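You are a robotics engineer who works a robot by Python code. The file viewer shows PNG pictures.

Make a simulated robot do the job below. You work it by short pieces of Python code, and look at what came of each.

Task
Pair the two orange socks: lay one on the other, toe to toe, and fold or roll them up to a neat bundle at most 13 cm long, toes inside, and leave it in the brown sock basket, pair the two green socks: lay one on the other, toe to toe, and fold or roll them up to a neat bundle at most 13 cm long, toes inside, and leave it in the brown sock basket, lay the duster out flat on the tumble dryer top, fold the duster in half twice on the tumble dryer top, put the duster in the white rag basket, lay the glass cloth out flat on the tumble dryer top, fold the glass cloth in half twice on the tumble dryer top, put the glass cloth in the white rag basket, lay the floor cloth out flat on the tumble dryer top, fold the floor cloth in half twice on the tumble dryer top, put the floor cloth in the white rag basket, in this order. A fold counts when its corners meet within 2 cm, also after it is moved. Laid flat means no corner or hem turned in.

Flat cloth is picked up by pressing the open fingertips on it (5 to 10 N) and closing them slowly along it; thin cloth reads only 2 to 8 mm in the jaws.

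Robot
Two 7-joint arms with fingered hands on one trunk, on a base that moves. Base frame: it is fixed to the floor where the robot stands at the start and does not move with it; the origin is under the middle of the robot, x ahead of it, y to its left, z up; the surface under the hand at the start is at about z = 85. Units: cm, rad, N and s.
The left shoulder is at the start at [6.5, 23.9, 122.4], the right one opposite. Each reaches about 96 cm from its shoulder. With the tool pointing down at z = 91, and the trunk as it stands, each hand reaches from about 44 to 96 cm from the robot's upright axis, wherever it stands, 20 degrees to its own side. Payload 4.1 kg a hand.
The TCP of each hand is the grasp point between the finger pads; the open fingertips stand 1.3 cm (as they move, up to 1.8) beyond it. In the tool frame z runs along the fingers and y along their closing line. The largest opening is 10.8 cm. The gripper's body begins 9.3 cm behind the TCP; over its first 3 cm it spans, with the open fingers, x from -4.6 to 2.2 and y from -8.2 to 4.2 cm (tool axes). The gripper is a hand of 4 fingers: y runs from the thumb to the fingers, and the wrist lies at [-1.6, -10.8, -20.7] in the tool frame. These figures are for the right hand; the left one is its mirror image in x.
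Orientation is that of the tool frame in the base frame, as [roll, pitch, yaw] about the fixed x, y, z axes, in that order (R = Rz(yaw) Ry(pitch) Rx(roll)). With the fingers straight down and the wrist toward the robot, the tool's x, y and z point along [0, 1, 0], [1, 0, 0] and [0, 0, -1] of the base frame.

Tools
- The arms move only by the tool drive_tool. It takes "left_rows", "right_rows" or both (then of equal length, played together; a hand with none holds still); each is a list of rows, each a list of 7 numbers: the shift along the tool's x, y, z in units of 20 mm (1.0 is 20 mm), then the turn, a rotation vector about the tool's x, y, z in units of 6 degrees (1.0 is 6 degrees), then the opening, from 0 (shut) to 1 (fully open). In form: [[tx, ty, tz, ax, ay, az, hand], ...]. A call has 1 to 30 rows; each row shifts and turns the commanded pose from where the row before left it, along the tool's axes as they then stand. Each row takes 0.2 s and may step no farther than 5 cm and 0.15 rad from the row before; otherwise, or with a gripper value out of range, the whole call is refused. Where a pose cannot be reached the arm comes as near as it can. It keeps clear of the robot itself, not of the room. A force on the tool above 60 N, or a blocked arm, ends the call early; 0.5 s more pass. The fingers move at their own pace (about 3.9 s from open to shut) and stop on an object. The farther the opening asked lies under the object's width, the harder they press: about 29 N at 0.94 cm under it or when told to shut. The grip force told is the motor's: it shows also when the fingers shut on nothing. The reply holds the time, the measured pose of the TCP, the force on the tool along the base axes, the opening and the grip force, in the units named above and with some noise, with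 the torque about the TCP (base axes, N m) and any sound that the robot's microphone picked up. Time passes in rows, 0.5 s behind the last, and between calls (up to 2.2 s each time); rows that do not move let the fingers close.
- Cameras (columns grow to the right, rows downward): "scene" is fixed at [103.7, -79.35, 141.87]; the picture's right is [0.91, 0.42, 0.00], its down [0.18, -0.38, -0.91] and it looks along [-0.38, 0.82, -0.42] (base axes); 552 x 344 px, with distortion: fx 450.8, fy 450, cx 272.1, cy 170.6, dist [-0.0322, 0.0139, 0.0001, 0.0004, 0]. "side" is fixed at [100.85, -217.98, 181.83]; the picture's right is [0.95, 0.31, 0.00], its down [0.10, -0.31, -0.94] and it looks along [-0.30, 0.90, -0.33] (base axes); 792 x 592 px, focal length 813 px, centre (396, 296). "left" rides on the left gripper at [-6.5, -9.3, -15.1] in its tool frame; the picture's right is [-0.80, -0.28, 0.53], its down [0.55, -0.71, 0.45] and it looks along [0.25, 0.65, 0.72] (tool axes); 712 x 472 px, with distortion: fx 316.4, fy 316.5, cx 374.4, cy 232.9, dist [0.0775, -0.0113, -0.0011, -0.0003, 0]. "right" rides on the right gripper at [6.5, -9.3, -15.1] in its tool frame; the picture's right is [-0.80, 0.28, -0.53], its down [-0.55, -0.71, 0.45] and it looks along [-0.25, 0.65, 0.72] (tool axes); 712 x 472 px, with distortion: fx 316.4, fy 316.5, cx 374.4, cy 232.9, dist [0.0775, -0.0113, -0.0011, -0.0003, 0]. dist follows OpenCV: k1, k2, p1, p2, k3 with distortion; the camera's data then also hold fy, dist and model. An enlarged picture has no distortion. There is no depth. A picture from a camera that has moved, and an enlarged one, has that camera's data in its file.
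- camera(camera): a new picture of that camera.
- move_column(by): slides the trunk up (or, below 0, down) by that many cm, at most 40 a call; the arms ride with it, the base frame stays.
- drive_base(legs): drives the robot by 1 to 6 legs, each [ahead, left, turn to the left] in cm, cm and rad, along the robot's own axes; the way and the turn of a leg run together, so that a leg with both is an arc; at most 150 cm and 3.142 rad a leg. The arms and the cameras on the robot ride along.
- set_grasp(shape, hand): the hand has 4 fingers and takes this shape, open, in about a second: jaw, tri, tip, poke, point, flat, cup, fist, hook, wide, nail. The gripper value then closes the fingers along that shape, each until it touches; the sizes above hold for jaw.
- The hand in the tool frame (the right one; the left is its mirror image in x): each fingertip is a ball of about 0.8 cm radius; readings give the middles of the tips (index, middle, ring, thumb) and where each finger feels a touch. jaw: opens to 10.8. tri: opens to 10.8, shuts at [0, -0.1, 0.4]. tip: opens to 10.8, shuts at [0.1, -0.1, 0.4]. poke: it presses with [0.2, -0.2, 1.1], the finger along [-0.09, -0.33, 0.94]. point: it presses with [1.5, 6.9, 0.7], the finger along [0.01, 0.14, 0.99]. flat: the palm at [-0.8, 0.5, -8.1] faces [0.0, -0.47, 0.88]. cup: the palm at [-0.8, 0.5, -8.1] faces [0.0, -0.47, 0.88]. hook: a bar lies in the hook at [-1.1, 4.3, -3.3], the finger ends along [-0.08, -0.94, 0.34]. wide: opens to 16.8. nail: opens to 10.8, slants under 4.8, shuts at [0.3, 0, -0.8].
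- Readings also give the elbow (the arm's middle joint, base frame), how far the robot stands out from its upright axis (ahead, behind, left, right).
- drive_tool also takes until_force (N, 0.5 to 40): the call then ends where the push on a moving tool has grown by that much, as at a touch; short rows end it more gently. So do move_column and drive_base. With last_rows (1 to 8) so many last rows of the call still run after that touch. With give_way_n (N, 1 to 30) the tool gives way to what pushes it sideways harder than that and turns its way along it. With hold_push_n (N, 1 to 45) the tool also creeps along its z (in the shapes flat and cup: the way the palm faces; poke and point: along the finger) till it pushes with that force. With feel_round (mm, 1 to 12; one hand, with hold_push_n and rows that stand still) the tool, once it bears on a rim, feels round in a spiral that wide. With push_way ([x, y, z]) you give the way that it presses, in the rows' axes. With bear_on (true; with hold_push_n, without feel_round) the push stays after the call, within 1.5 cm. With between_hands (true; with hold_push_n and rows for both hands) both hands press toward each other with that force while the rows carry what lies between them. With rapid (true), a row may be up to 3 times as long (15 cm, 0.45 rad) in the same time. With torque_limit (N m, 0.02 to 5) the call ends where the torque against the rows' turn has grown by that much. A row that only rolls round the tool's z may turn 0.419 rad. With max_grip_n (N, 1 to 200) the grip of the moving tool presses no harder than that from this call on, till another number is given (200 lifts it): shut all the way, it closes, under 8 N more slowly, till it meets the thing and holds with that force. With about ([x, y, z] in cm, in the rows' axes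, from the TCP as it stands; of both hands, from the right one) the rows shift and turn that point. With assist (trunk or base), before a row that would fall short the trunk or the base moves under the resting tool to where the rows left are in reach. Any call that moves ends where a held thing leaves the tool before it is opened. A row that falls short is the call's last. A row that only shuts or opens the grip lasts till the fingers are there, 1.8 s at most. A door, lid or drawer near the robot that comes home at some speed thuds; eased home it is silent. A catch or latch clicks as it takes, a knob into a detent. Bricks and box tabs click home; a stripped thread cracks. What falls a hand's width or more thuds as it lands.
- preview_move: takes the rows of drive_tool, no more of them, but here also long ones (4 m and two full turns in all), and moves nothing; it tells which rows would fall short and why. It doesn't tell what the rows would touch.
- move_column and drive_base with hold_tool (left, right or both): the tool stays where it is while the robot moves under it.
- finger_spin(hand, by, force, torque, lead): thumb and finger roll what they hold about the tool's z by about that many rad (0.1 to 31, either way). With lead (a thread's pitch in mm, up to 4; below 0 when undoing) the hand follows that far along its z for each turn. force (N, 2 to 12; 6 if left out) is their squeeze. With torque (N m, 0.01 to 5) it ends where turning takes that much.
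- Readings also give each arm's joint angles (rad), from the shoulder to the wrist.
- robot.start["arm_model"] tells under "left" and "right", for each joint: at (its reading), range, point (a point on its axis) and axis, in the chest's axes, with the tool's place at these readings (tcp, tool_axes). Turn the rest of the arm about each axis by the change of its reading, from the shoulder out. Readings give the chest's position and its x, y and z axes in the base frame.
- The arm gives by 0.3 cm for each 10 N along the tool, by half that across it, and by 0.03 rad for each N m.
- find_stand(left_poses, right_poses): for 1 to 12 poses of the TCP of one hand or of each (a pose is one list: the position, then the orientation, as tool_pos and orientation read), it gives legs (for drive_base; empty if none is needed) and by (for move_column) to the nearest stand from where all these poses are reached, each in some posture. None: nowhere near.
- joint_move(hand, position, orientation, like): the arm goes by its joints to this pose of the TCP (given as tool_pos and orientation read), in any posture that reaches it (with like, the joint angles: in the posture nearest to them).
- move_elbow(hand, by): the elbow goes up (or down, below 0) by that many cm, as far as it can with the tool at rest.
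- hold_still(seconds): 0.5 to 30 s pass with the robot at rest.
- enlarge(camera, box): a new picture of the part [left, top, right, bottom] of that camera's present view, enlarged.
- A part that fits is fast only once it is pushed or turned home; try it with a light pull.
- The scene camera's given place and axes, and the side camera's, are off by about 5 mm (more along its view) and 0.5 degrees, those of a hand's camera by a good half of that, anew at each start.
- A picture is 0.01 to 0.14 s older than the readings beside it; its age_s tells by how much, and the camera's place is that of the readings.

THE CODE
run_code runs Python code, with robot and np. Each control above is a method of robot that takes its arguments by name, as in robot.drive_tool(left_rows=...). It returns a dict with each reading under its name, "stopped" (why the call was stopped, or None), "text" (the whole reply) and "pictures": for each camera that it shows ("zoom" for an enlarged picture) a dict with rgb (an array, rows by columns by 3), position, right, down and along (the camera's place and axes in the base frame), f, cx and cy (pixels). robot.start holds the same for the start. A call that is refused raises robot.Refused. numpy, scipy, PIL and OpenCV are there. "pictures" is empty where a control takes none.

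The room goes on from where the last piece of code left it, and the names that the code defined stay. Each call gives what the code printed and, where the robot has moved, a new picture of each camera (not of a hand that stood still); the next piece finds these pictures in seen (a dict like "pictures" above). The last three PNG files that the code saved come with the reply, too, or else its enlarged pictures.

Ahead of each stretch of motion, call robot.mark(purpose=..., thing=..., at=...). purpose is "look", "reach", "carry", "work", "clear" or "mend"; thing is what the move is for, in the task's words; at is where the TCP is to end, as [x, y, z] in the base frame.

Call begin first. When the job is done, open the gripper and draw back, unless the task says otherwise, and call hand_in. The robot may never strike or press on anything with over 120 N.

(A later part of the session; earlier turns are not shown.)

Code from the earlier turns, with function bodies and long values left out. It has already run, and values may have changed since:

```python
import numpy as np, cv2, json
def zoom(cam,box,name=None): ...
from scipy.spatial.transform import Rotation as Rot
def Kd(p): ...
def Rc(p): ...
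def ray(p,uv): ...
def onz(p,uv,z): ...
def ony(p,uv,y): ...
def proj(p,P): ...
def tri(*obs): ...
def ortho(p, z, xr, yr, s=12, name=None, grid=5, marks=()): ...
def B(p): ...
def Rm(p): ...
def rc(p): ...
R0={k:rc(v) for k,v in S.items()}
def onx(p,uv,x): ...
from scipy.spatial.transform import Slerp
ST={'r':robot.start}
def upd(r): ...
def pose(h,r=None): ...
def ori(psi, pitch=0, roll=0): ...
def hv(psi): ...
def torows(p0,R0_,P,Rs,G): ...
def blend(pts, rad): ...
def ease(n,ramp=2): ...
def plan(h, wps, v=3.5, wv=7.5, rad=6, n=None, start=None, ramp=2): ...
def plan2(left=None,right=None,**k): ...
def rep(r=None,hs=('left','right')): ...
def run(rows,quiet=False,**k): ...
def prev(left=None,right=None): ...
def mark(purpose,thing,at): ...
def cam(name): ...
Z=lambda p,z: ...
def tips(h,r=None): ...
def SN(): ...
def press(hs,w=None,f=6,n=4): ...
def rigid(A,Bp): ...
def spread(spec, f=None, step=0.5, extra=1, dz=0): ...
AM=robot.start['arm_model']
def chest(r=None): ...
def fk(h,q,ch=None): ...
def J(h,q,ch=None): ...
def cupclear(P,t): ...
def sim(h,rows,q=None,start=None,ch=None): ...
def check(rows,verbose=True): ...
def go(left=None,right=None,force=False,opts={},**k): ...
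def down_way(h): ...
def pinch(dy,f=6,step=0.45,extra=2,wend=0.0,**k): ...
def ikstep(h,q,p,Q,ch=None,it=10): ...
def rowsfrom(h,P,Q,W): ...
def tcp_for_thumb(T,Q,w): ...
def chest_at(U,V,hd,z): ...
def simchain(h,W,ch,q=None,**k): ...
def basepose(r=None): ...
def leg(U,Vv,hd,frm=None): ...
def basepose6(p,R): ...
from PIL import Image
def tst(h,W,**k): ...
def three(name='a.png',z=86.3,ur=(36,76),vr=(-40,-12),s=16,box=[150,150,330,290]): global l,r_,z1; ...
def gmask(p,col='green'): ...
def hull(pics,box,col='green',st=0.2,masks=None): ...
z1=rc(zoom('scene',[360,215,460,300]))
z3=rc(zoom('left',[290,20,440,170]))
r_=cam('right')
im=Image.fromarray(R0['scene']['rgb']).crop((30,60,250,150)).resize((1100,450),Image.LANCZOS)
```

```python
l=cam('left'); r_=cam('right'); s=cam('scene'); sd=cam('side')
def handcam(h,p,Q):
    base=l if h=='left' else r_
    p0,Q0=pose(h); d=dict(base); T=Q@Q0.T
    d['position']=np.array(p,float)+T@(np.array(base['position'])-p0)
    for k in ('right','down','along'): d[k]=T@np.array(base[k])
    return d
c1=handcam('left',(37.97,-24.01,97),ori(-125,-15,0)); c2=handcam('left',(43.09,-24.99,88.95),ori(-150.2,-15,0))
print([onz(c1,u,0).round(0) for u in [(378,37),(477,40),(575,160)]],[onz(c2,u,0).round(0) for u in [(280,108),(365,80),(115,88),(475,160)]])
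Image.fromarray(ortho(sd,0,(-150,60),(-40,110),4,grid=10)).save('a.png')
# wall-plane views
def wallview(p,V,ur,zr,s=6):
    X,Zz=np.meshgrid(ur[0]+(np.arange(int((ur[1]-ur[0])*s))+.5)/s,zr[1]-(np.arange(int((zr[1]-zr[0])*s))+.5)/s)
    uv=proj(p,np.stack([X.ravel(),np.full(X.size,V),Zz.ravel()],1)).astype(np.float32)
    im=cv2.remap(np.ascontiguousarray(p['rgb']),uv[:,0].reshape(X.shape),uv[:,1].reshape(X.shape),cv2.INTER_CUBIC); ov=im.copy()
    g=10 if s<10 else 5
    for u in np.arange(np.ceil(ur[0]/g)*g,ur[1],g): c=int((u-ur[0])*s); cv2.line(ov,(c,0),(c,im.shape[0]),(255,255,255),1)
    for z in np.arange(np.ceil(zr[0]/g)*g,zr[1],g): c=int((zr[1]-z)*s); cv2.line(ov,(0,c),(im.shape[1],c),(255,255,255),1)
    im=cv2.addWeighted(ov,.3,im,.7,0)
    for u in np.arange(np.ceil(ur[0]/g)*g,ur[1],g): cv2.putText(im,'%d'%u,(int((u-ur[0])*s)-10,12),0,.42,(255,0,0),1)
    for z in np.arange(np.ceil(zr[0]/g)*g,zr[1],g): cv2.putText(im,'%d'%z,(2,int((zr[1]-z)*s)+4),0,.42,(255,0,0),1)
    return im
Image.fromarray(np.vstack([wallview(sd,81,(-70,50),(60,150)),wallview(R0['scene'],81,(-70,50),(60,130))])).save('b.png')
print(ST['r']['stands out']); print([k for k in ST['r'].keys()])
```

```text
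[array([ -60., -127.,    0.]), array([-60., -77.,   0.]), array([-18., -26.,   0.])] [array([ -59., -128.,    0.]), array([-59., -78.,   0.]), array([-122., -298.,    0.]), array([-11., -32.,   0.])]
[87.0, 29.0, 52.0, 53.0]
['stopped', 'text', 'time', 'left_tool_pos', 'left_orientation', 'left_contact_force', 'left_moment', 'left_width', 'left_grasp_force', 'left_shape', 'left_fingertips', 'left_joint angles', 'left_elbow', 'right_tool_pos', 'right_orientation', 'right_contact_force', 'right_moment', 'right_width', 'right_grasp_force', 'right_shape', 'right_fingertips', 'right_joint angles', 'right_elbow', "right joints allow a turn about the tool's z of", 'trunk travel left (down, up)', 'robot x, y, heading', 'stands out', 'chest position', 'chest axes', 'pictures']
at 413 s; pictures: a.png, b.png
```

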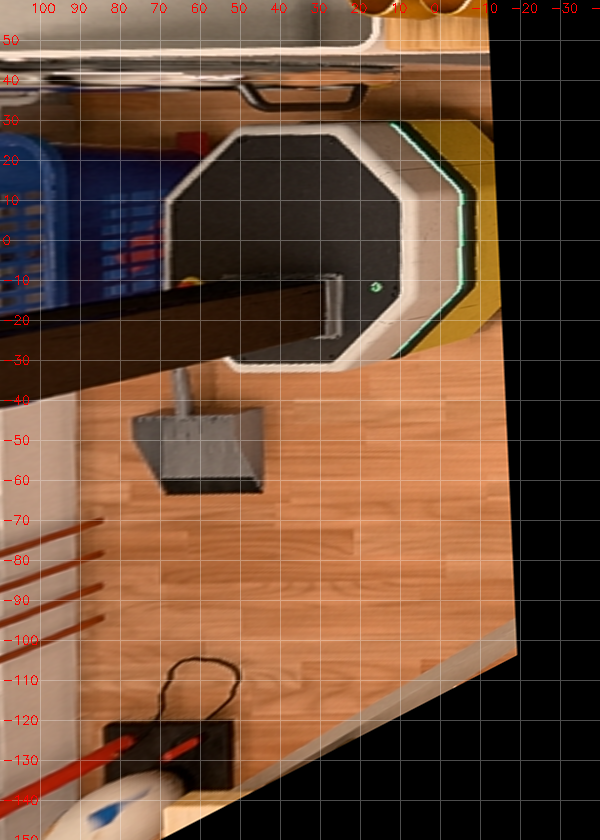

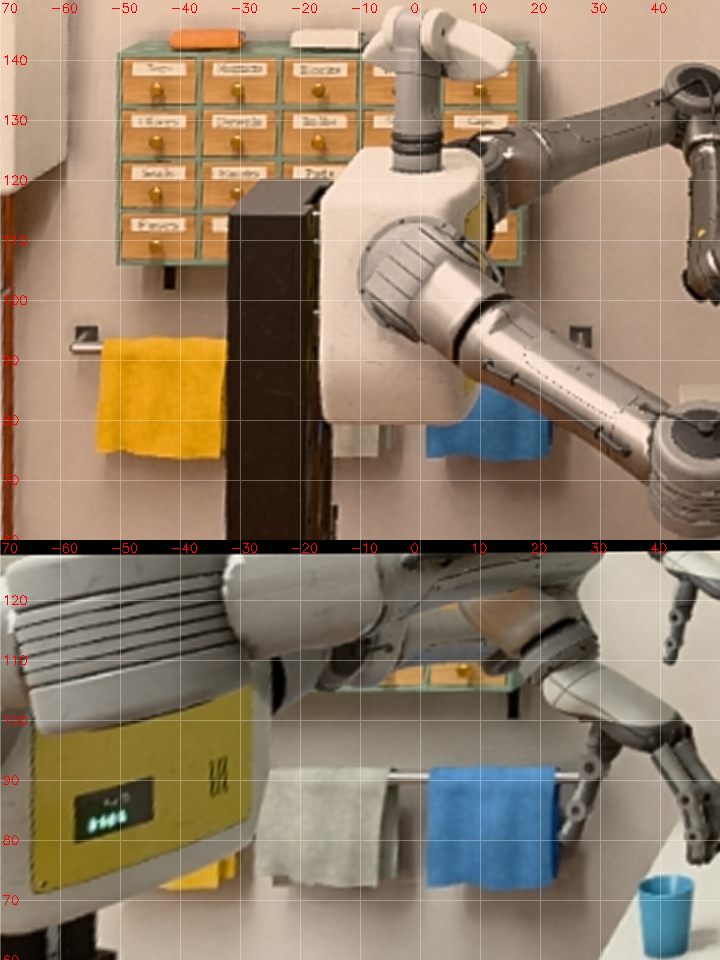

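```python
print(ST['r']['trunk travel left (down, up)'], chest()[0], basepose())
def solve(h,p,Q,ch,q0,steps=40):
    q=np.array(q0,float); _,_,p0,Q0=fk(h,q,ch); sl=Slerp([0,1],Rot.from_matrix([Q0,Q]))
    for t in np.linspace(0,1,steps)[1:]:
        q,e=ikstep(h,q,p0+(np.array(p)-p0)*t,sl(t).as_matrix(),ch,it=5)
    return q,e
qL=np.array(ST['r']['left_joint angles']); qR=np.array(ST['r']['right_joint angles'])
for zc in (110,100,92):
    ch=chest_at(-43.5,10,90,zc)
    for h,sg,q0 in (('left',-1,qL),('right',1,qR)):
        q=q0
        for p,Q in (((-43.5+sg*15,68,zc-20),ori(90+sg*12,40)),((-43.5+sg*9,74,74),ori(90+sg*12,90)),((-43.5+sg*8,82,77),ori(90+sg*12,115))):
            q,e=solve(h,p,Q,ch,q); P,_,_,_=fk(h,q,ch)
        print(zc,h,'err %.2f'%e,q,'elb',P[3].round(0),'wr',P[5].round(0))
```

```text
[-78.0, 16.0] [  5.24  -2.91 127.36] (np.float64(4.090336226766493), np.float64(-2.6786469629276723), np.float64(0.27093092512380507))
110 left err 2.50 [ 0.81  0.18 -1.53  0.35 -1.57 -1.83  3.  ] elb [-68.  46.  84.] wr [-56.  66.  60.]
110 right err 2.47 [ 0.81  0.18 -1.53  0.34 -1.57 -1.83  3.  ] elb [-19.  46.  84.] wr [-31.  66.  60.]
100 left err 0.00 [ 0.94  0.38 -1.61  0.74 -1.49 -1.82  2.83] elb [-74.  49.  79.] wr [-56.  68.  58.]
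100 right err 0.00 [ 0.62  0.24 -0.61  0.8  -2.47 -1.42  2.96] elb [-15.  42.  71.] wr [-31.  68.  58.]
92 left err 0.00 [ 1.03  0.53 -1.59  1.04 -1.48 -1.75  2.66] elb [-78.  51.  76.] wr [-56.  68.  58.]
92 right err 0.00 [ 0.61  0.33 -0.6   1.1  -2.39 -1.21  2.83] elb [-11.  42.  64.] wr [-31.  68.  58.]
at 413 s; pictures: none, as the robot has not moved
```

```python
def track(h,W,ch,q,n=10):
    out=[]; q=np.array(q,float)
    for p,Q in W:
        _,_,p0,Q0=fk(h,q,ch); sl=Slerp([0,1],Rot.from_matrix([Q0,Q]))
        for t in np.linspace(0,1,n+1)[1:]:
            q,e=ikstep(h,q,p0+(np.array(p)-p0)*t,sl(t).as_matrix(),ch,it=6); P,_,tc,R=fk(h,q,ch); out.append((q,P,tc,e,R))
    return out
LIM=np.array(AM['left']['range'])
def armpts(o,h):
    q,P,tc,e,R=o; cm=tc+R@np.array([6.5 if h=='right' else -6.5,-9.3,-15.1])
    return np.vstack([np.linspace(P[1],P[3],8),np.linspace(P[3],P[5],8),np.linspace(P[5],tc+R@[0,0,-9],4),cm])
def summ(oL,oR,ch,tag=''):
    s=tag
    for h,o in (('L',oL),('R',oR)):
        if o is None: continue
        qs=np.array([x[0] for x in o]); mg=np.minimum(qs-LIM[:,0],LIM[:,1]-qs).min(0)
        s+=' | %s err %.1f mg %.2f(j%d) cup %.0f'%(h,max(x[3] for x in o),mg.min(),mg.argmin()+1,min(cupclear(x[1],x[2]) for x in o))
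    if oL and oR:
        s+=' | arms %.0f'%min(np.linalg.norm(armpts(a,'left')[:,None]-armpts(b,'right')[None],axis=2).min() for a,b in zip(oL,oR))
    print(s)
ch0=chest()
# turn the hands over, in the chest's frame at the present stand
def rel(ch,x,y,z): return Z(ch[0]+ch[1]@[x,y,0],z)
oL=track('left',[(rel(ch0,54,16,103),ori(-100,-20)),(rel(ch0,54,14,100),ori(-180,-40)),(rel(ch0,58,12,95),ori(-188,-85))],ch0,qL)
oR=track('right',[(rel(ch0,64,-24,103),ori(90,-10)),(rel(ch0,54,-14,100),ori(180,-40)),(rel(ch0,58,-12,95),ori(188,-85))],ch0,qR)
summ(oL,oR,ch0); print(oL[-1][0],oL[-1][1][3].round(0),oR[-1][0],oR[-1][1][3].round(0))
ch=chest_at(-43.5,10,90,127.4)
WL=[((-52,76,74),ori(-98,-105)),((-52,82,74),ori(-98,-110)),((-52,72,80),ori(-98,-105)),((-52,64,118),ori(-98,-105)),((-52,64,127),ori(-98,-105))]
WR=[((-35,76,74),ori(278,-105)),((-35,82,74),ori(278,-110)),((-35,72,80),ori(278,-105)),((-35,64,118),ori(278,-105)),((-35,64,127),ori(278,-105))]
oL2=track('left',WL,ch,oL[-1][0]); oR2=track('right',WR,ch,oR[-1][0]); summ(oL2,oR2,ch)
for i in (9,19,29,39,49): print(oL2[i][0],oL2[i][1][3].round(0),oL2[i][1][5].round(0),oR2[i][0])
```

```text
| L err 0.0 mg 0.16(j4) cup 17 | R err 0.0 mg 0.16(j4) cup 39 | arms 25
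[ 1.46  0.77 -2.25  2.23  0.01 -1.27 -0.81] [ 49.  37. 128.] [ 0.75  0.8  -1.42  2.22 -0.02 -1.42 -1.57] [ 38. -49. 108.]
 | L err 0.1 mg 0.00(j4) cup 104 | R err 0.0 mg 0.00(j4) cup 50 | arms 19
[ 0.99  0.33 -2.29  1.17 -0.39 -1.15 -0.49] [-73.  50. 107.] [-54.  53.  79.] [ 0.57  0.4  -1.5   1.09 -0.85 -0.86 -0.96]
[ 0.97  0.24 -2.31  0.85 -0.44 -1.01 -0.36] [-69.  49. 105.] [-54.  59.  77.] [ 0.66  0.29 -1.53  0.76 -1.01 -0.77 -0.68]
[ 1.07  0.44 -2.26  1.51 -0.38 -1.34 -0.6 ] [-76.  51. 110.] [-54.  49.  85.] [ 0.53  0.51 -1.47  1.45 -0.76 -1.02 -1.18]
[ 0.48  0.21 -0.82  2.49 -0.39 -1.8  -2.44] [-71.  37.  95.] [-54.  41. 123.] [ 0.68  0.46 -1.02  2.51 -0.26 -1.87 -2.07]
[ 0.65 -0.18 -0.52  2.48 -0.47 -2.01 -2.9 ] [-56.  40.  99.] [-54.  41. 132.] [ 0.66 -0.18 -0.54  2.47 -0.48 -2.01 -2.89]
at 413 s; pictures: none, as the robot has not moved
```

```python
qL0,qR0=oL2[29][0],oR2[29][0]
def laypath(u,toe,sg,V1=12,V0=-35):
    ps=(-90 if sg<0 else 270)+sg*toe
    return [((u,V1,127),ori(ps,-100)),((u,V1-16,113),ori(ps,-80)),((u,V1-32,98),ori(ps,-60)),((u,V0,88),ori(ps,-45))]
res=[]
for Vb in (-50,-42,-34,-26):
  for hd in (20,30,40,50):
    ch=chest_at(4,Vb,hd,127.4)
    # from the rail posture to a raised carry posture, then turned into line
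    WL=[(rel(ch,68,8.5,110),ori(hd-188,-100))]; WR=[(rel(ch,68,-8.5,110),ori(hd+188,-100))]
    a=track('left',WL+laypath(46.5,8,-1),ch,qL0,n=6); b=track('right',WR+laypath(62.5,8,1),ch,qR0,n=6)
    summ(a[11:],b[11:],ch,'V %d hd %d'%(Vb,hd))
```

```text
V -50 hd 20 | L err 0.0 mg 0.15(j6) cup 45 | R err 60.4 mg 0.00(j3) cup 52 | arms 5
V -50 hd 30 | L err 0.0 mg 0.20(j6) cup 46 | R err 18.1 mg 0.00(j7) cup 52 | arms 15
V -50 hd 40 | L err 0.0 mg 0.24(j6) cup 48 | R err 1.5 mg 0.00(j7) cup 49 | arms 15
V -50 hd 50 | L err 0.0 mg 0.21(j2) cup 48 | R err 0.0 mg 0.16(j7) cup 49 | arms 15
V -42 hd 20 | L err 0.0 mg 0.00(j6) cup 42 | R err 15.7 mg 0.00(j7) cup 48 | arms 15
V -42 hd 30 | L err 0.0 mg 0.05(j6) cup 43 | R err 3.8 mg 0.00(j7) cup 50 | arms 15
V -42 hd 40 | L err 0.0 mg 0.10(j6) cup 45 | R err 0.0 mg 0.10(j7) cup 49 | arms 15
V -42 hd 50 | L err 0.0 mg 0.03(j2) cup 48 | R err 0.0 mg 0.12(j7) cup 49 | arms 15
V -34 hd 20 | L err 0.0 mg 0.00(j6) cup 44 | R err 9.2 mg 0.00(j3) cup 52 | arms 15
V -34 hd 30 | L err 0.0 mg 0.00(j6) cup 43 | R err 0.1 mg 0.00(j7) cup 48 | arms 15
V -34 hd 40 | L err 0.0 mg 0.00(j6) cup 44 | R err 0.0 mg 0.00(j7) cup 49 | arms 15
V -34 hd 50 | L err 41.6 mg 0.00(j2) cup 45 | R err 0.0 mg 0.00(j7) cup 49 | arms 13
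V -26 hd 20 | L err 0.0 mg 0.00(j6) cup 45 | R err 7.1 mg 0.00(j3) cup 51 | arms 14
V -26 hd 30 | L err 1.3 mg 0.00(j2) cup 43 | R err 0.7 mg 0.00(j3) cup 49 | arms 14
V -26 hd 40 | L err 20.3 mg 0.00(j2) cup 38 | R err 1.0 mg 0.00(j3) cup 49 | arms 14
V -26 hd 50 | L err 51.5 mg 0.00(j2) cup 36 | R err 3.1 mg 0.00(j3) cup 49 | arms 14
at 413 s; pictures: none, as the robot has not moved
```

```python
for zc in (127.4,137):
    ch=chest_at(4,-46,45,zc); hd=45
    a=track('left',[(rel(ch,68,8.5,110),ori(hd-188,-100))]+laypath(46.5,8,-1),ch,qL0,n=6); b=track('right',[(rel(ch,68,-8.5,110),ori(hd+188,-100))]+laypath(62.5,8,1),ch,qR0,n=6)
    summ(a[11:],b[11:],ch,'z %d'%zc)
    for i in range(5,30,6): print(a[i][2].round(0),a[i][0],a[i][1][3].round(0),a[i][1][5].round(0),'|',b[i][0],b[i][1][3].round(0),b[i][1][5].round(0))
# fold 1, far edge toward the robot, from the same or a second base place
for (U,Vb,hd) in ((4,-46,45),(4,-36,25),(4,-26,10),(2,-16,0),(-4,-16,0)):
    ch=chest_at(U,Vb,hd,127.4)
    WL=[((58,0,98),ori(-160,-15)),((62,2,86.5),ori(-180,4)),((54,2,95),ori(-180,-15)),((45,2,87.5),ori(-180,-35))]
    WR=[((60,-32,98),ori(200,-15)),((62,-33,86.5),ori(180,4)),((54,-33,95),ori(180,-15)),((45,-33,87.5),ori(180,-35))]
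    c=track('left',WL,ch,a[-1][0],n=8); d=track('right',WR,ch,b[-1][0],n=8); summ(c[8:],d[8:],ch,str((U,Vb,hd)))
    print('   ',c[15][0],c[15][1][3].round(0),d[15][0],d[15][1][3].round(0))
```

```text
z 127 | L err 0.0 mg 0.20(j6) cup 48 | R err 0.0 mg 0.15(j7) cup 49 | arms 15
[ 46.   8. 110.] [ 1.62  0.81 -2.08  2.14  0.08 -1.24 -0.91] [  7.  12. 135.] [ 29.  -7. 117.] | [ 0.91  0.72 -1.22  2.11  0.   -1.4  -1.69] [ 61. -49. 112.] [ 43. -21. 117.]
[ 46.  12. 127.] [ 1.91  0.6  -1.79  1.85  1.   -1.77 -0.87] [ 16.   5. 144.] [ 45. -10. 134.] | [ 1.58  0.87 -1.43  1.6   1.48 -0.37 -2.85] [ 63. -45. 136.] [ 64. -10. 134.]
[ 46.  -4. 113.] [ 1.78  0.37 -1.62  1.92  1.24 -1.8  -0.59] [ 23.   1. 137.] [ 46. -23. 127.] | [ 1.5   1.16 -1.58  2.    1.38 -0.54 -2.79] [ 65. -56. 135.] [ 63. -23. 127.]
[ 46. -20.  98.] [ 1.58  0.08 -1.59  1.81  1.27 -1.65 -0.43] [ 28.  -5. 126.] [ 46. -33. 118.] | [ 1.37  1.32 -1.76  2.19  1.24 -0.68 -2.81] [ 65. -63. 133.] [ 63. -33. 118.]
[ 46. -35.  88.] [ 1.41 -0.19 -1.61  1.58  1.23 -1.47 -0.4 ] [ 29. -14. 118.] [ 47. -42. 110.] | [ 1.22  1.45 -1.92  2.26  1.07 -0.76 -2.84] [ 63. -69. 132.] [ 62. -42. 110.]
z 137 | L err 0.0 mg 0.14(j2) cup 48 | R err 0.0 mg 0.17(j3) cup 49 | arms 15
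[ 46.   8. 110.] [ 1.46  0.7  -2.14  1.97 -0.07 -1.24 -0.82] [ 10.  12. 138.] [ 29.  -7. 117.] | [ 0.8   0.67 -1.32  1.94 -0.18 -1.25 -1.6 ] [ 59. -51. 117.] [ 43. -21. 117.]
[ 46.  12. 127.] [ 1.7   0.54 -1.77  1.83  0.82 -1.82 -0.82] [ 17.   6. 145.] [ 45. -10. 134.] | [ 1.56  0.82 -1.76  1.55  0.85 -0.05 -2.24] [ 63. -43. 143.] [ 64. -10. 134.]
[ 46.  -4. 113.] [ 1.53  0.29 -1.64  1.85  1.   -1.85 -0.6 ] [ 23.   2. 136.] [ 46. -23. 127.] | [ 1.58  1.05 -2.03  1.9   0.83 -0.17 -2.28] [ 64. -52. 145.] [ 63. -23. 127.]
[ 46. -20.  98.] [ 1.32  0.01 -1.64  1.67  1.02 -1.67 -0.51] [ 26.  -6. 126.] [ 46. -33. 118.] | [ 1.49  1.12 -2.26  2.02  0.77 -0.3  -2.36] [ 65. -56. 143.] [ 63. -33. 118.]
[ 46. -35.  88.] [ 1.14 -0.26 -1.68  1.37  1.01 -1.45 -0.53] [ 26. -16. 119.] [ 47. -42. 110.] | [ 1.35  1.18 -2.4   2.03  0.68 -0.41 -2.41] [ 65. -60. 139.] [ 62. -42. 110.]
(4, -46, 45) | L err 44.1 mg 0.00(j3) cup 26 | R err 0.0 mg 0.00(j3) cup 56 | arms 28
    [ 1.29  0.06 -1.55  0.85  1.47 -2.   -2.86] [ 25.  -5. 116.] [ 1.48  1.02 -2.06  1.55  2.61 -1.07 -2.18] [ 65. -52. 132.]
(4, -36, 25) | L err 37.1 mg 0.00(j4) cup 6 | R err 12.0 mg 0.00(j3) cup 53 | arms 24
    [ 1.37 -0.08 -1.36  0.12  1.51 -1.98 -3.  ] [ 39. -10. 118.] [ 1.52  0.74 -2.01  1.41  2.56 -1.22 -2.24] [ 60. -51. 130.]
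(4, -26, 10) | L err 0.0 mg 0.11(j6) cup 26 | R err 10.9 mg 0.00(j3) cup 54 | arms 29
    [ 1.23  0.43 -1.35  0.96  1.82 -1.9  -2.53] [ 43.  10. 118.] [ 1.54  0.55 -2.02  1.26  2.53 -1.35 -2.37] [ 55. -48. 129.]
(2, -16, 0) | L err 0.0 mg 0.09(j4) cup 24 | R err 0.0 mg 0.00(j3) cup 56 | arms 29
    [ 1.18  0.53 -1.29  1.1   1.87 -1.85 -2.33] [ 46.  17. 118.] [ 1.53  0.41 -2.05  0.99  2.51 -1.52 -2.59] [ 49. -42. 127.]
(-4, -16, 0) | L err 24.2 mg 0.00(j3) cup 26 | R err 1.3 mg 0.16(j6) cup 56 | arms 29
    [ 1.29  0.14 -1.23  0.24  1.66 -1.97 -2.8 ] [ 41.   1. 118.] [ 1.35  0.28 -1.53  0.54  2.01 -1.84 -2.65] [ 42. -38. 120.]
at 413 s; pictures: none, as the robot has not moved
```

```python
def laypath2(u,toe,sg,V1=12,V0=-33,p0=60,p1=35):
    ps=90+sg*toe
    return [((u,V1,127),ori(ps,p0)),((u,V1-15,113),ori(ps,p0*.67+p1*.33)),((u,V1-30,98),ori(ps,p0*.33+p1*.67)),((u,V0,88),ori(ps,p1))]
for Vb,hd in ((-60,50),(-60,40),(-52,50),(-52,40),(-52,30),(-44,40),(-44,30),(-68,45)):
    ch=chest_at(4,Vb,hd,127.4)
    a=track('left',[(rel(ch,68,8.5,110),ori(hd-18,45))]+laypath2(46.5,22,-1),ch,qL,n=8); b=track('right',[(rel(ch,68,-8.5,110),ori(hd+18,45))]+laypath2(62.5,10,1),ch,qR,n=8)
    summ(a[15:],b[15:],ch,'V %d hd %d'%(Vb,hd))
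    for i in (15,39): print('    ',a[i][0],a[i][1][3].round(0),a[i][1][5].round(0),'|',b[i][0],b[i][1][3].round(0),b[i][1][5].round(0))
```

```text
V -60 hd 50 | L err 0.0 mg 0.00(j6) cup 46 | R err 0.0 mg 0.72(j4) cup 47 | arms 13
     [ 1.41  0.75 -1.44  1.63 -0.16 -1.5   1.79] [  3.  -2. 128.] [ 36.  -9. 128.] | [ 1.46  0.5  -1.42  0.78  0.76  0.41  0.89] [ 56. -43. 127.] [ 68. -11. 128.]
     [ 0.68 -0.13 -1.56  1.43 -0.54 -2.    1.81] [ 12. -29.  98.] [ 37. -52.  99.] | [ 0.39  1.2  -1.06  1.79  0.46  0.25  0.52] [ 61. -83. 114.] [ 68. -53.  99.]
V -60 hd 40 | L err 0.0 mg 0.00(j6) cup 46 | R err 4.0 mg 0.00(j4) cup 47 | arms 11
     [ 1.33  1.   -1.42  1.8  -0.15 -1.58  1.8 ] [  4.   1. 129.] [ 36.  -9. 128.] | [ 1.61 -0.   -2.4   0.11  1.49  0.75  1.18] [ 45. -40. 125.] [ 66. -12. 129.]
     [ 0.52 -0.03 -1.37  1.51 -0.74 -2.01  1.69] [ 12. -30.  94.] [ 37. -52.  99.] | [ 0.3   0.59 -0.33  1.37 -1.28  0.83  1.77] [ 48. -80.  98.] [ 68. -53.  99.]
V -52 hd 50 | L err 0.0 mg 0.00(j6) cup 46 | R err 0.0 mg 0.64(j4) cup 47 | arms 13
     [ 1.42  0.68 -1.43  1.79 -0.16 -1.72  1.74] [  6.   5. 128.] [ 36.  -9. 128.] | [ 1.27  0.73 -1.13  1.26  0.67  0.17  0.78] [ 62. -44. 124.] [ 68. -11. 128.]
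     [ 0.52 -0.3  -1.55  1.28 -0.73 -1.99  1.74] [ 12. -30.  96.] [ 37. -52.  99.] | [ 0.19  1.32 -0.95  1.86  0.42  0.36  0.51] [ 59. -81. 116.] [ 68. -53.  99.]
V -52 hd 40 | L err 0.0 mg 0.00(j6) cup 46 | R err 0.0 mg 0.73(j4) cup 47 | arms 13
     [ 1.35  0.92 -1.42  1.95 -0.16 -1.82  1.75] [  7.   8. 129.] [ 36.  -9. 128.] | [ 1.46  0.47 -1.36  0.98  0.74  0.35  0.84] [ 58. -43. 127.] [ 68. -11. 128.]
     [ 0.41 -0.22 -1.37  1.36 -0.9  -2.    1.66] [ 12. -30.  94.] [ 37. -52.  99.] | [ 0.59  1.21 -1.31  1.78  0.45  0.36  0.53] [ 58. -81. 116.] [ 68. -53.  99.]
V -52 hd 30 | L err 0.0 mg 0.00(j6) cup 44 | R err 0.1 mg 0.31(j4) cup 47 | arms 13
     [ 1.26  1.16 -1.4   2.1  -0.15 -1.89  1.78] [  8.  10. 130.] [ 36.  -9. 128.] | [ 1.64  0.02 -1.85  0.34  0.99  0.72  1.11] [ 48. -38. 127.] [ 68. -11. 128.]
     [ 0.31 -0.15 -1.21  1.45 -1.04 -2.    1.59] [ 13. -30.  92.] [ 37. -52.  99.] | [ 0.71  0.97 -1.32  1.56 -0.01  0.43  0.96] [ 55. -82. 112.] [ 68. -53.  99.]
V -44 hd 40 | L err 0.0 mg 0.00(j6) cup 41 | R err 0.0 mg 0.65(j4) cup 47 | arms 13
     [ 1.23  0.72 -1.24  2.02 -0.32 -2.    1.52] [ 12.  14. 122.] [ 36.  -9. 128.] | [ 1.3   0.68 -1.18  1.37  0.68  0.18  0.77] [ 62. -44. 124.] [ 68. -11. 128.]
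     [ 0.29 -0.4  -1.41  1.17 -1.02 -1.99  1.68] [ 13. -30.  95.] [ 37. -52.  99.] | [ 0.46  1.35 -1.28  1.82  0.43  0.48  0.51] [ 56. -78. 119.] [ 68. -53.  99.]
V -44 hd 30 | L err 0.0 mg 0.00(j6) cup 38 | R err 0.0 mg 0.77(j4) cup 47 | arms 13
     [ 0.91  0.75 -0.86  2.11 -0.57 -1.96  1.21] [ 15.  12. 114.] [ 36.  -9. 128.] | [ 1.48  0.43 -1.37  1.12  0.75  0.35  0.82] [ 58. -43. 127.] [ 68. -11. 128.]
     [ 0.23 -0.34 -1.24  1.26 -1.15 -2.    1.64] [ 13. -30.  93.] [ 37. -52.  99.] | [ 0.8   1.17 -1.57  1.72  0.44  0.5   0.55] [ 56. -78. 118.] [ 68. -53.  99.]
V -68 hd 45 | L err 0.0 mg 0.00(j6) cup 46 | R err 24.1 mg 0.40(j2) cup 48 | arms 6
     [ 1.36  0.91 -1.43  1.51 -0.17 -1.31  1.84] [  3.  -8. 129.] [ 36.  -9. 128.] | [ 1.28 -0.   -0.12  0.89  1.6  -0.53 -1.01] [ 46. -47. 118.] [ 58. -16. 126.]
     [ 0.77  0.11 -1.54  1.58 -0.4  -2.01  1.89] [ 13. -29. 100.] [ 37. -52.  99.] | [ 0.32  0.54 -0.28  1.7   1.39 -0.79 -0.78] [ 49. -82.  97.] [ 68. -53.  99.]
at 413 s; pictures: none, as the robot has not moved
```

```python
def diag(th,A,sg,toe,p0=60,p1=35,L=40.5,Wd=20):
    d=hv(th); n=hv(th-90); e=np.array([A[0],A[1],0.])+n*(2 if sg<0 else Wd-2)+d*1.5
    ps=th+sg*toe
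    return [(Z(e+d*(L+1),126.5),ori(ps,p0)),(Z(e+d*(L-13),113),ori(ps,p0*.67+p1*.33)),(Z(e+d*13,99),ori(ps,p0*.33+p1*.67)),(Z(e,88),ori(ps,p1))]
for th in (65,75):
  for Vb,hd in ((-56,45),(-56,35),(-48,40),(-48,30),(-40,30),(-40,20)):
    ch=chest_at(3,Vb,hd,127.4)
    a=track('left',[(rel(ch,68,8.5,110),ori(hd-28,45))]+diag(th,(45.5,-25),-1,33),ch,qL,n=8); b=track('right',[(rel(ch,68,-8.5,110),ori(hd+10,45))]+diag(th,(45.5,-25),1,5),ch,qR,n=8)
    summ(a[15:],b[15:],ch,'th %d V %d hd %d'%(th,Vb,hd))
    if Vb==-48:
        for i in (15,39): print('    ',a[i][0],a[i][1][3].round(0),a[i][1][5].round(0),'|',b[i][0],b[i][1][3].round(0),b[i][1][5].round(0))
Image.fromarray(ortho(r_,85,(76,92),(-30,4),24,grid=2)).save('a.png')
```

```text
th 65 V -56 hd 45 | L err 0.0 mg 0.56(j6) cup 38 | R err 0.0 mg 0.63(j4) cup 53 | arms 14
th 65 V -56 hd 35 | L err 0.0 mg 0.45(j6) cup 38 | R err 3.5 mg 0.46(j4) cup 53 | arms 14
th 65 V -48 hd 40 | L err 0.0 mg 0.34(j6) cup 38 | R err 0.0 mg 0.58(j4) cup 53 | arms 14
     [ 1.32  0.73 -1.29  1.43 -0.34 -0.85  1.83] [ 12.   9. 125.] [ 45.   2. 127.] | [ 1.16  0.51 -0.77  1.03  0.13 -0.08  0.95] [ 58. -45. 118.] [ 74. -16. 127.]
     [ 0.79  0.24 -1.7   1.81 -0.52 -1.67  1.79] [ 13.  -5. 101.] [ 30. -34.  99.] | [ 0.02  0.91 -0.63  1.93 -0.2  -0.19  0.97] [ 45. -82. 103.] [ 57. -51.  99.]
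th 65 V -48 hd 30 | L err 0.0 mg 0.23(j6) cup 38 | R err 0.0 mg 0.63(j4) cup 53 | arms 14
     [ 1.22  0.99 -1.27  1.62 -0.33 -0.94  1.84] [ 13.  12. 126.] [ 45.   2. 127.] | [ 1.35  0.24 -0.89  0.66  0.18  0.11  0.96] [ 54. -43. 122.] [ 74. -16. 127.]
     [ 0.73  0.38 -1.66  1.9  -0.55 -1.77  1.82] [ 16.  -3. 101.] [ 30. -34.  99.] | [ 0.29  0.86 -0.88  1.84 -0.19 -0.19  1.  ] [ 45. -83. 103.] [ 57. -51.  99.]
th 65 V -40 hd 30 | L err 0.0 mg 0.10(j6) cup 36 | R err 0.0 mg 0.60(j4) cup 53 | arms 14
th 65 V -40 hd 20 | L err 0.0 mg 0.00(j6) cup 32 | R err 0.0 mg 0.61(j2) cup 53 | arms 14
th 75 V -56 hd 45 | L err 0.0 mg 0.37(j6) cup 39 | R err 0.0 mg 0.44(j4) cup 49 | arms 14
th 75 V -56 hd 35 | L err 0.0 mg 0.26(j6) cup 39 | R err 6.0 mg 0.00(j4) cup 51 | arms 14
th 75 V -48 hd 40 | L err 0.0 mg 0.16(j6) cup 39 | R err 0.0 mg 0.68(j4) cup 49 | arms 14
     [ 1.28  0.84 -1.3   1.63 -0.29 -1.11  1.78] [  8.  11. 126.] [ 40.   2. 127.] | [ 1.27  0.46 -0.94  0.93  0.29  0.08  0.93] [ 57. -41. 121.] [ 72. -11. 127.]
     [ 0.8   0.16 -1.69  1.74 -0.47 -1.84  1.84] [ 15.  -8. 100.] [ 31. -37.  99.] | [ 0.2   0.99 -0.78  1.83 -0.04 -0.03  0.9 ] [ 50. -80. 106.] [ 61. -49.  99.]
th 75 V -48 hd 30 | L err 0.0 mg 0.06(j6) cup 39 | R err 0.0 mg 0.34(j4) cup 49 | arms 14
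     [ 1.19  1.1  -1.27  1.8  -0.28 -1.18  1.8 ] [  9.  14. 127.] [ 40.   2. 127.] | [ 1.5   0.1  -1.21  0.37  0.44  0.39  1.03] [ 50. -37. 125.] [ 72. -11. 127.]
     [ 0.74  0.3  -1.65  1.84 -0.48 -1.95  1.87] [ 18.  -6. 100.] [ 31. -37.  99.] | [ 0.48  0.89 -1.04  1.71 -0.08  0.    0.98] [ 50. -80. 106.] [ 61. -49.  99.]
th 75 V -40 hd 30 | L err 0.0 mg 0.00(j6) cup 35 | R err 0.0 mg 0.70(j4) cup 49 | arms 14
th 75 V -40 hd 20 | L err 0.0 mg 0.00(j6) cup 33 | R err 0.0 mg 0.53(j2) cup 49 | arms 14
at 413 s; pictures: a.png
```

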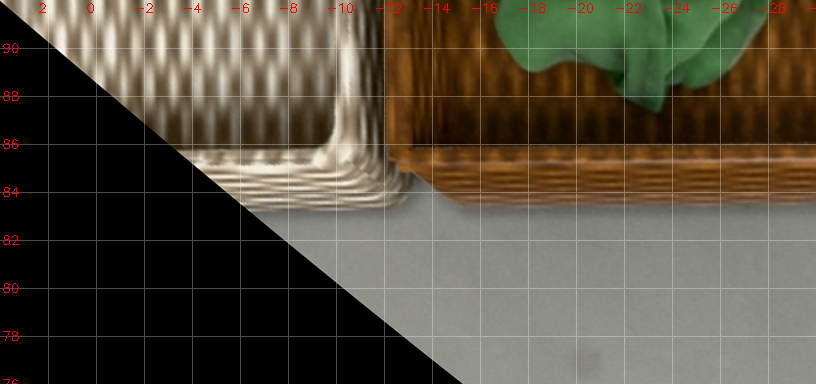

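```python
rng=np.random.default_rng(0)
def postures(h,p,Q,ch,N=60):
    out=[]
    for _ in range(N):
        q0=LIM[:,0]+(LIM[:,1]-LIM[:,0])*(0.15+0.7*rng.random(7))
        q,e=solve(h,p,Q,ch,q0,steps=12); q,e=ikstep(h,q,np.array(p,float),Q,ch,it=20)
        if e<0.05:
            P,_,_,_=fk(h,q,ch); out.append((np.minimum(q-LIM[:,0],LIM[:,1]-q).min(),q,P[3],P[5]))
    return sorted(out,key=lambda x:-x[0])
for zc in (104,96):
    ch=chest_at(-43.5,10,90,zc)
    for h,p,Q in (('left',(-51.5,82,77),ori(90-25,108)),('right',(-35.5,82,77),ori(90+12,108))):
        for m,q,e,w in postures(h,p,Q,ch,30)[:5]: print(zc,h,'%.2f'%m,q,e.round(0),w.round(0))
```

```text
104 left 0.68 [ 0.54  0.28 -0.86  1.09  0.78  1.27 -0.27] [-73.  39.  73.] [-60.  68.  60.]
104 left 0.68 [ 0.59  0.34 -1.    1.12  0.93  1.33 -0.34] [-75.  41.  75.] [-60.  68.  60.]
104 left 0.50 [ 0.74  0.43 -1.32  1.16  1.23  1.5  -0.45] [-77.  45.  79.] [-60.  68.  60.]
104 left 0.45 [ 0.45  0.05 -0.41  0.96  0.24  1.19  0.  ] [-66.  36.  71.] [-60.  68.  60.]
104 left 0.27 [ 0.46 -0.13 -0.01  0.86 -0.22  1.24  0.22] [-61.  36.  71.] [-60.  68.  60.]
104 right 0.60 [ 0.49  0.2  -0.78  1.13  0.8   1.24 -0.53] [-16.  38.  72.] [-31.  66.  60.]
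104 right 0.57 [ 0.48  0.17 -0.73  1.12  0.74  1.22 -0.5 ] [-17.  37.  71.] [-31.  66.  60.]
104 right 0.55 [ 0.47  0.15 -0.69  1.11  0.69  1.21 -0.47] [-17.  37.  71.] [-31.  66.  60.]
104 right 0.47 [ 0.43  0.07 -0.54  1.07  0.5   1.17 -0.37] [-20.  36.  70.] [-31.  66.  60.]
104 right 0.38 [ 0.8   0.41 -1.43  1.21  1.44  1.63 -0.74] [-11.  46.  80.] [-31.  66.  60.]
96 left 0.83 [ 0.62  0.48 -1.    1.44  1.09  1.18 -0.52] [-80.  42.  69.] [-60.  68.  60.]
96 left 0.78 [ 0.53  0.38 -0.8   1.41  0.87  1.05 -0.41] [-77.  39.  66.] [-60.  68.  60.]
96 left 0.71 [ 0.71  0.54 -1.15  1.46  1.23  1.29 -0.57] [-81.  44.  72.] [-60.  68.  60.]
96 left 0.60 [ 0.43  0.2  -0.54  1.34  0.5   0.94 -0.18] [-72.  36.  63.] [-60.  68.  60.]
96 left 0.57 [ 0.42  0.17 -0.5   1.33  0.44  0.93 -0.15] [-71.  36.  63.] [-60.  68.  60.]
96 right 0.77 [ 0.55  0.37 -0.87  1.47  1.06  1.13 -0.77] [-10.  40.  66.] [-31.  66.  60.]
96 right 0.75 [ 0.53  0.35 -0.84  1.47  1.03  1.11 -0.76] [-10.  39.  66.] [-31.  66.  60.]
96 right 0.73 [ 0.52  0.33 -0.81  1.46  0.99  1.08 -0.74] [-11.  39.  65.] [-31.  66.  60.]
96 right 0.64 [ 0.46  0.24 -0.67  1.43  0.82  1.   -0.64] [-14.  37.  63.] [-31.  66.  60.]
96 right 0.42 [ 0.38  0.02 -0.39  1.34  0.37  0.89 -0.36] [-21.  34.  61.] [-31.  66.  60.]
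at 413 s; pictures: none, as the robot has not moved
```

```python
ch0=chest()
WL=[(rel(ch0,62,13,106),ori(-22,40),7)]; WR=[((76,-24,106),ori(10,15),7),(rel(ch0,62,-13,106),ori(14,40),7)]
rows=plan2(left=WL,right=WR); print(check(rows))
qa=sim('left',rows['left_rows'])[-1][0]; qb=sim('right',rows['right_rows'])[-1][0]
ch=chest_at(-43.5,10,90,104.4)
print(fk('left',qa,ch)[2],fk('right',qb,ch)[2])
a=track('left',[((-54,73,72),ori(68,70)),((-52.5,77,71),ori(68,108)),((-51.5,82,76),ori(68,108)),((-51.5,70,84),ori(68,90)),((-51.5,72,98),ori(68,65))],ch,qa)
b=track('right',[((-33,73,72),ori(104,70)),((-35,77,71),ori(104,108)),((-35.5,82,76),ori(104,108)),((-35.5,70,84),ori(104,90)),((-35.5,72,98),ori(104,65))],ch,qb)
summ(a,b,ch)
for i in range(4,50,5): print(a[i][0],a[i][1][3].round(0),'|',b[i][0],b[i][1][3].round(0))
```

```text
chk left n 9 cup 21 cupboard 23 top 29 margin 0.20(j4) err 0.00 elb [ 37.  51. 123.] q [ 1.03  1.16 -1.54  2.19 -0.46 -0.91  1.9 ]
 chk right n 9 cup 48 cupboard 22 top 19 margin 0.27(j4) err 0.00 elb [ 30. -47. 100.] q [ 0.41  0.66 -0.73  2.24 -0.24 -1.08  1.  ]
True
[-56.31  71.75  83.52] [-30.29  71.75  83.52]
 | L err 0.7 mg 0.00(j7) cup 111 | R err 0.0 mg 0.00(j2) cup 48 | arms 11
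[ 0.8   1.01 -1.47  1.93 -1.01 -0.94  2.17] [-95.  41.  91.] | [ 0.16  0.44 -0.62  1.96 -0.81 -0.56  1.2 ] [-5. 26. 70.]
[ 0.69  0.83 -1.47  1.59 -1.44 -1.1   2.5 ] [-91.  40.  85.] | [-0.04 -0.37  0.1   1.6  -1.17  0.49  0.85] [-33.  19.  69.]
[ 0.69  0.64 -1.45  1.22 -1.7  -1.38  2.75] [-85.  42.  81.] | [ 0.11 -0.4   0.21  1.29 -0.72  0.9   0.36] [-34.  23.  69.]
[ 0.8   0.38 -1.68  0.68 -1.57 -1.82  3.  ] [-75.  46.  79.] | [ 0.39 -0.3   0.28  0.77 -0.46  1.42  0.1 ] [-31.  33.  71.]
[ 0.84  0.39 -1.65  0.7  -1.57 -1.77  3.  ] [-75.  47.  81.] | [ 0.44 -0.3   0.29  0.78 -0.45  1.36  0.1 ] [-31.  34.  72.]
[ 0.88  0.39 -1.61  0.7  -1.57 -1.71  3.  ] [-75.  48.  82.] | [ 0.5  -0.29  0.3   0.78 -0.44  1.31  0.11] [-31.  36.  73.]
[ 0.9   0.65 -1.65  1.3  -1.54 -1.59  2.68] [-84.  47.  86.] | [ 0.18 -0.4   0.13  1.36 -0.62  0.9   0.3 ] [-34.  25.  70.]
[ 0.91  0.82 -1.67  1.71 -1.45 -1.5   2.43] [-89.  46.  90.] | [-0.07 -0.39 -0.08  1.76 -0.8   0.56  0.5 ] [-34.  18.  69.]
[ 1.03  0.98 -1.63  2.01 -1.15 -1.3   2.25] [-92.  46.  96.] | [ 0.08 -0.02 -0.36  2.01 -0.95 -0.16  0.89] [-22.  23.  67.]
[ 1.21  1.1  -1.58  2.22 -0.73 -1.17  2.07] [-94.  46. 104.] | [ 0.43  0.31 -0.58  2.25 -0.52 -0.91  0.79] [-11.  36.  72.]
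at 413 s; pictures: none, as the robot has not moved
```

```python
mark('reach','duster',(-43.5,72,106))
WL=[(rel(ch0,62,13,107),ori(-20,30),7.5)]; WR=[((77,-26,107),ori(18,10),7.5),(rel(ch0,62,-13,107),ori(24,30),7.5)]
go(left=WL,right=WR)
print(ST['r']['stands out'])
L1=leg(-22,-4,25); L2=leg(-43.5,8,90,frm=(-22,-4,25)); print(L1,L2)
```

```text
chk left n 9 cup 25 cupboard 23 top 33 margin 0.20(j4) err 0.00 elb [ 39.  50. 128.] q [ 1.23  1.18 -1.64  2.26 -0.12 -0.95  1.81]
 chk right n 9 cup 52 cupboard 20 top 21 margin 0.23(j4) err 0.00 elb [ 32. -50. 103.] q [ 0.5   0.74 -0.65  2.29  0.2  -1.12  0.8 ]
left p [ 67.21  10.38 107.  ] psi -20.0 z [ 0.47 -0.17 -0.87] w 7.41 gf 0.0 F [ 0.85 -1.79  0.7 ] elb [ 39.  50. 128.] q [ 1.22  1.18 -1.64  2.25 -0.12 -0.95  1.8 ]
right p [ 67.33 -15.42 107.03] psi 24.0 z [ 0.46  0.2  -0.87] w 7.62 gf 0.0 F [ 1.75 -0.8  -3.1 ] elb [ 32. -49. 103.] q [ 0.51  0.74 -0.64  2.29  0.21 -1.12  0.79]
[69.0, 29.0, 60.0, 55.0]
[-25.948447640740703, 4.452315541606356, 0.43160367630969776] [-1.5109773470210262, 25.949865935087974, 1.1344640137963142]
at 415 s; pictures: scene, right, left, side
```

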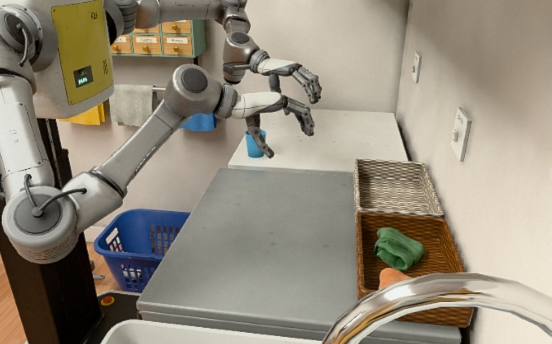

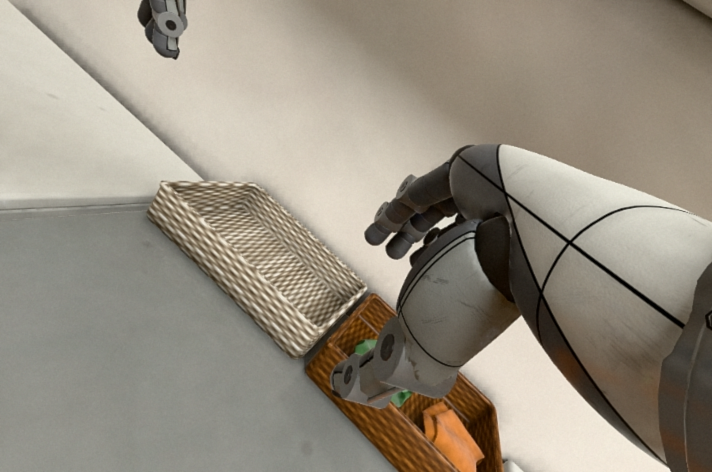

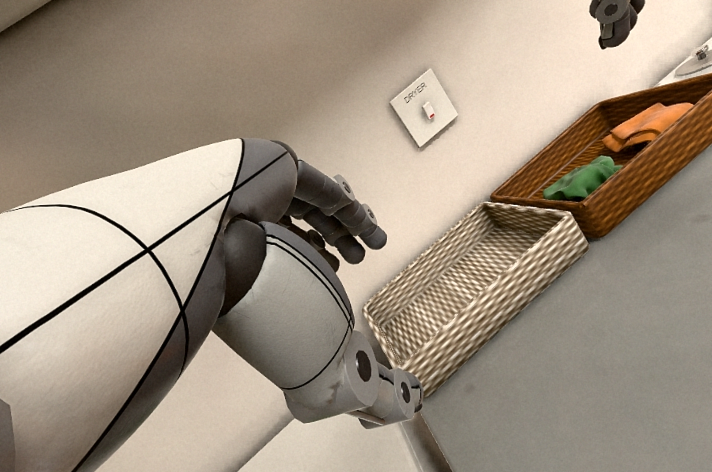

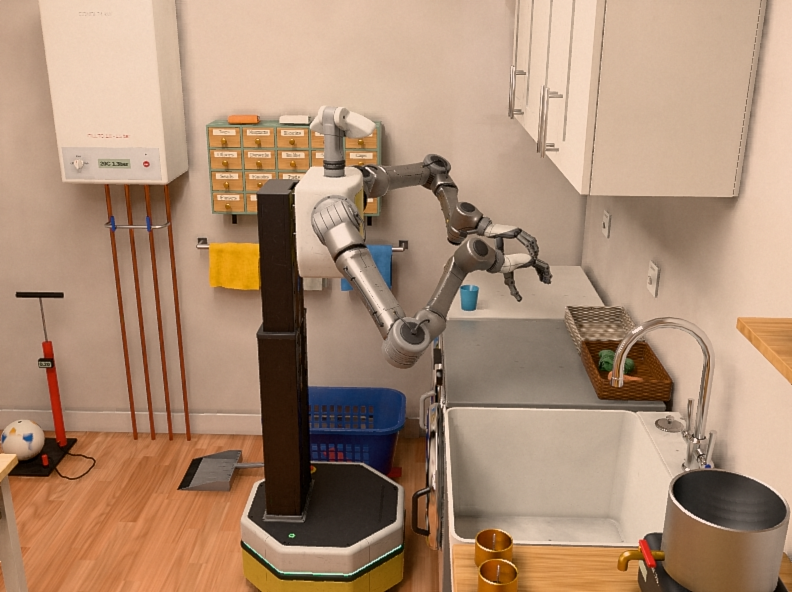

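```python
t0=ST['r']['time']
r=upd(robot.drive_base(legs=[leg(-36,-2,48)])); print(basepose(),r['stopped'],r['time']-t0); t0=r['time']
r=upd(robot.move_column(by=-26)); print(chest()[0],r['stopped'],r['time']-t0); t0=r['time']
r=upd(robot.drive_base(legs=[leg(-43.5,5,90)])); print(basepose(),r['stopped'],r['time']-t0); rep()
l=cam('left'); r_=cam('right')
zb=rc(zoom('scene',[20,60,170,150],'b.png'))
```

```text
(np.float64(-17.34607220418197), np.float64(1.5726344417268785), np.float64(25.8821443674716)) stopped in leg 1: the robot was blocked (left forearm on something outside, left, 1.26 m up); the commanded pose is now the measured one 3.1000000000000227
[-17.29   1.77 102.73] the force on the tool passed its limit at 64 N (the readings are from after the stop); the commanded pose is now the measured one 3.6000000000000227
(np.float64(-21.51033337419324), np.float64(4.209626839883607), np.float64(36.13808890031334)) stopped in leg 1: the robot was blocked (no touch is felt); the commanded pose is now the measured one 3.7999999999999545
left p [21.84 50.62 82.19] psi 15.1 z [ 0.48  0.12 -0.87] w 7.41 gf 0.1 F [ 0.19 -1.92  1.4 ] elb [-24.  67. 103.] q [ 1.22  1.16 -1.63  2.25 -0.13 -0.94  1.8 ]
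right p [36.36 29.94 84.5 ] psi 60.4 z [ 0.26  0.41 -0.88] w 7.1 gf 0.1 F [ 0.74 -0.31 -3.3 ] elb [ 30. -17.  80.] q [ 0.55  0.76 -0.64  2.33  0.26 -1.2   0.8 ]
STOPPED stopped in leg 1: the robot was blocked (no touch is felt); the commanded pose is now the measured one
at 426 s; hardest force stop 64 N; hardest press of base, trunk or arm so far: 69 N; pictures: scene, right, left, side, b.png
```

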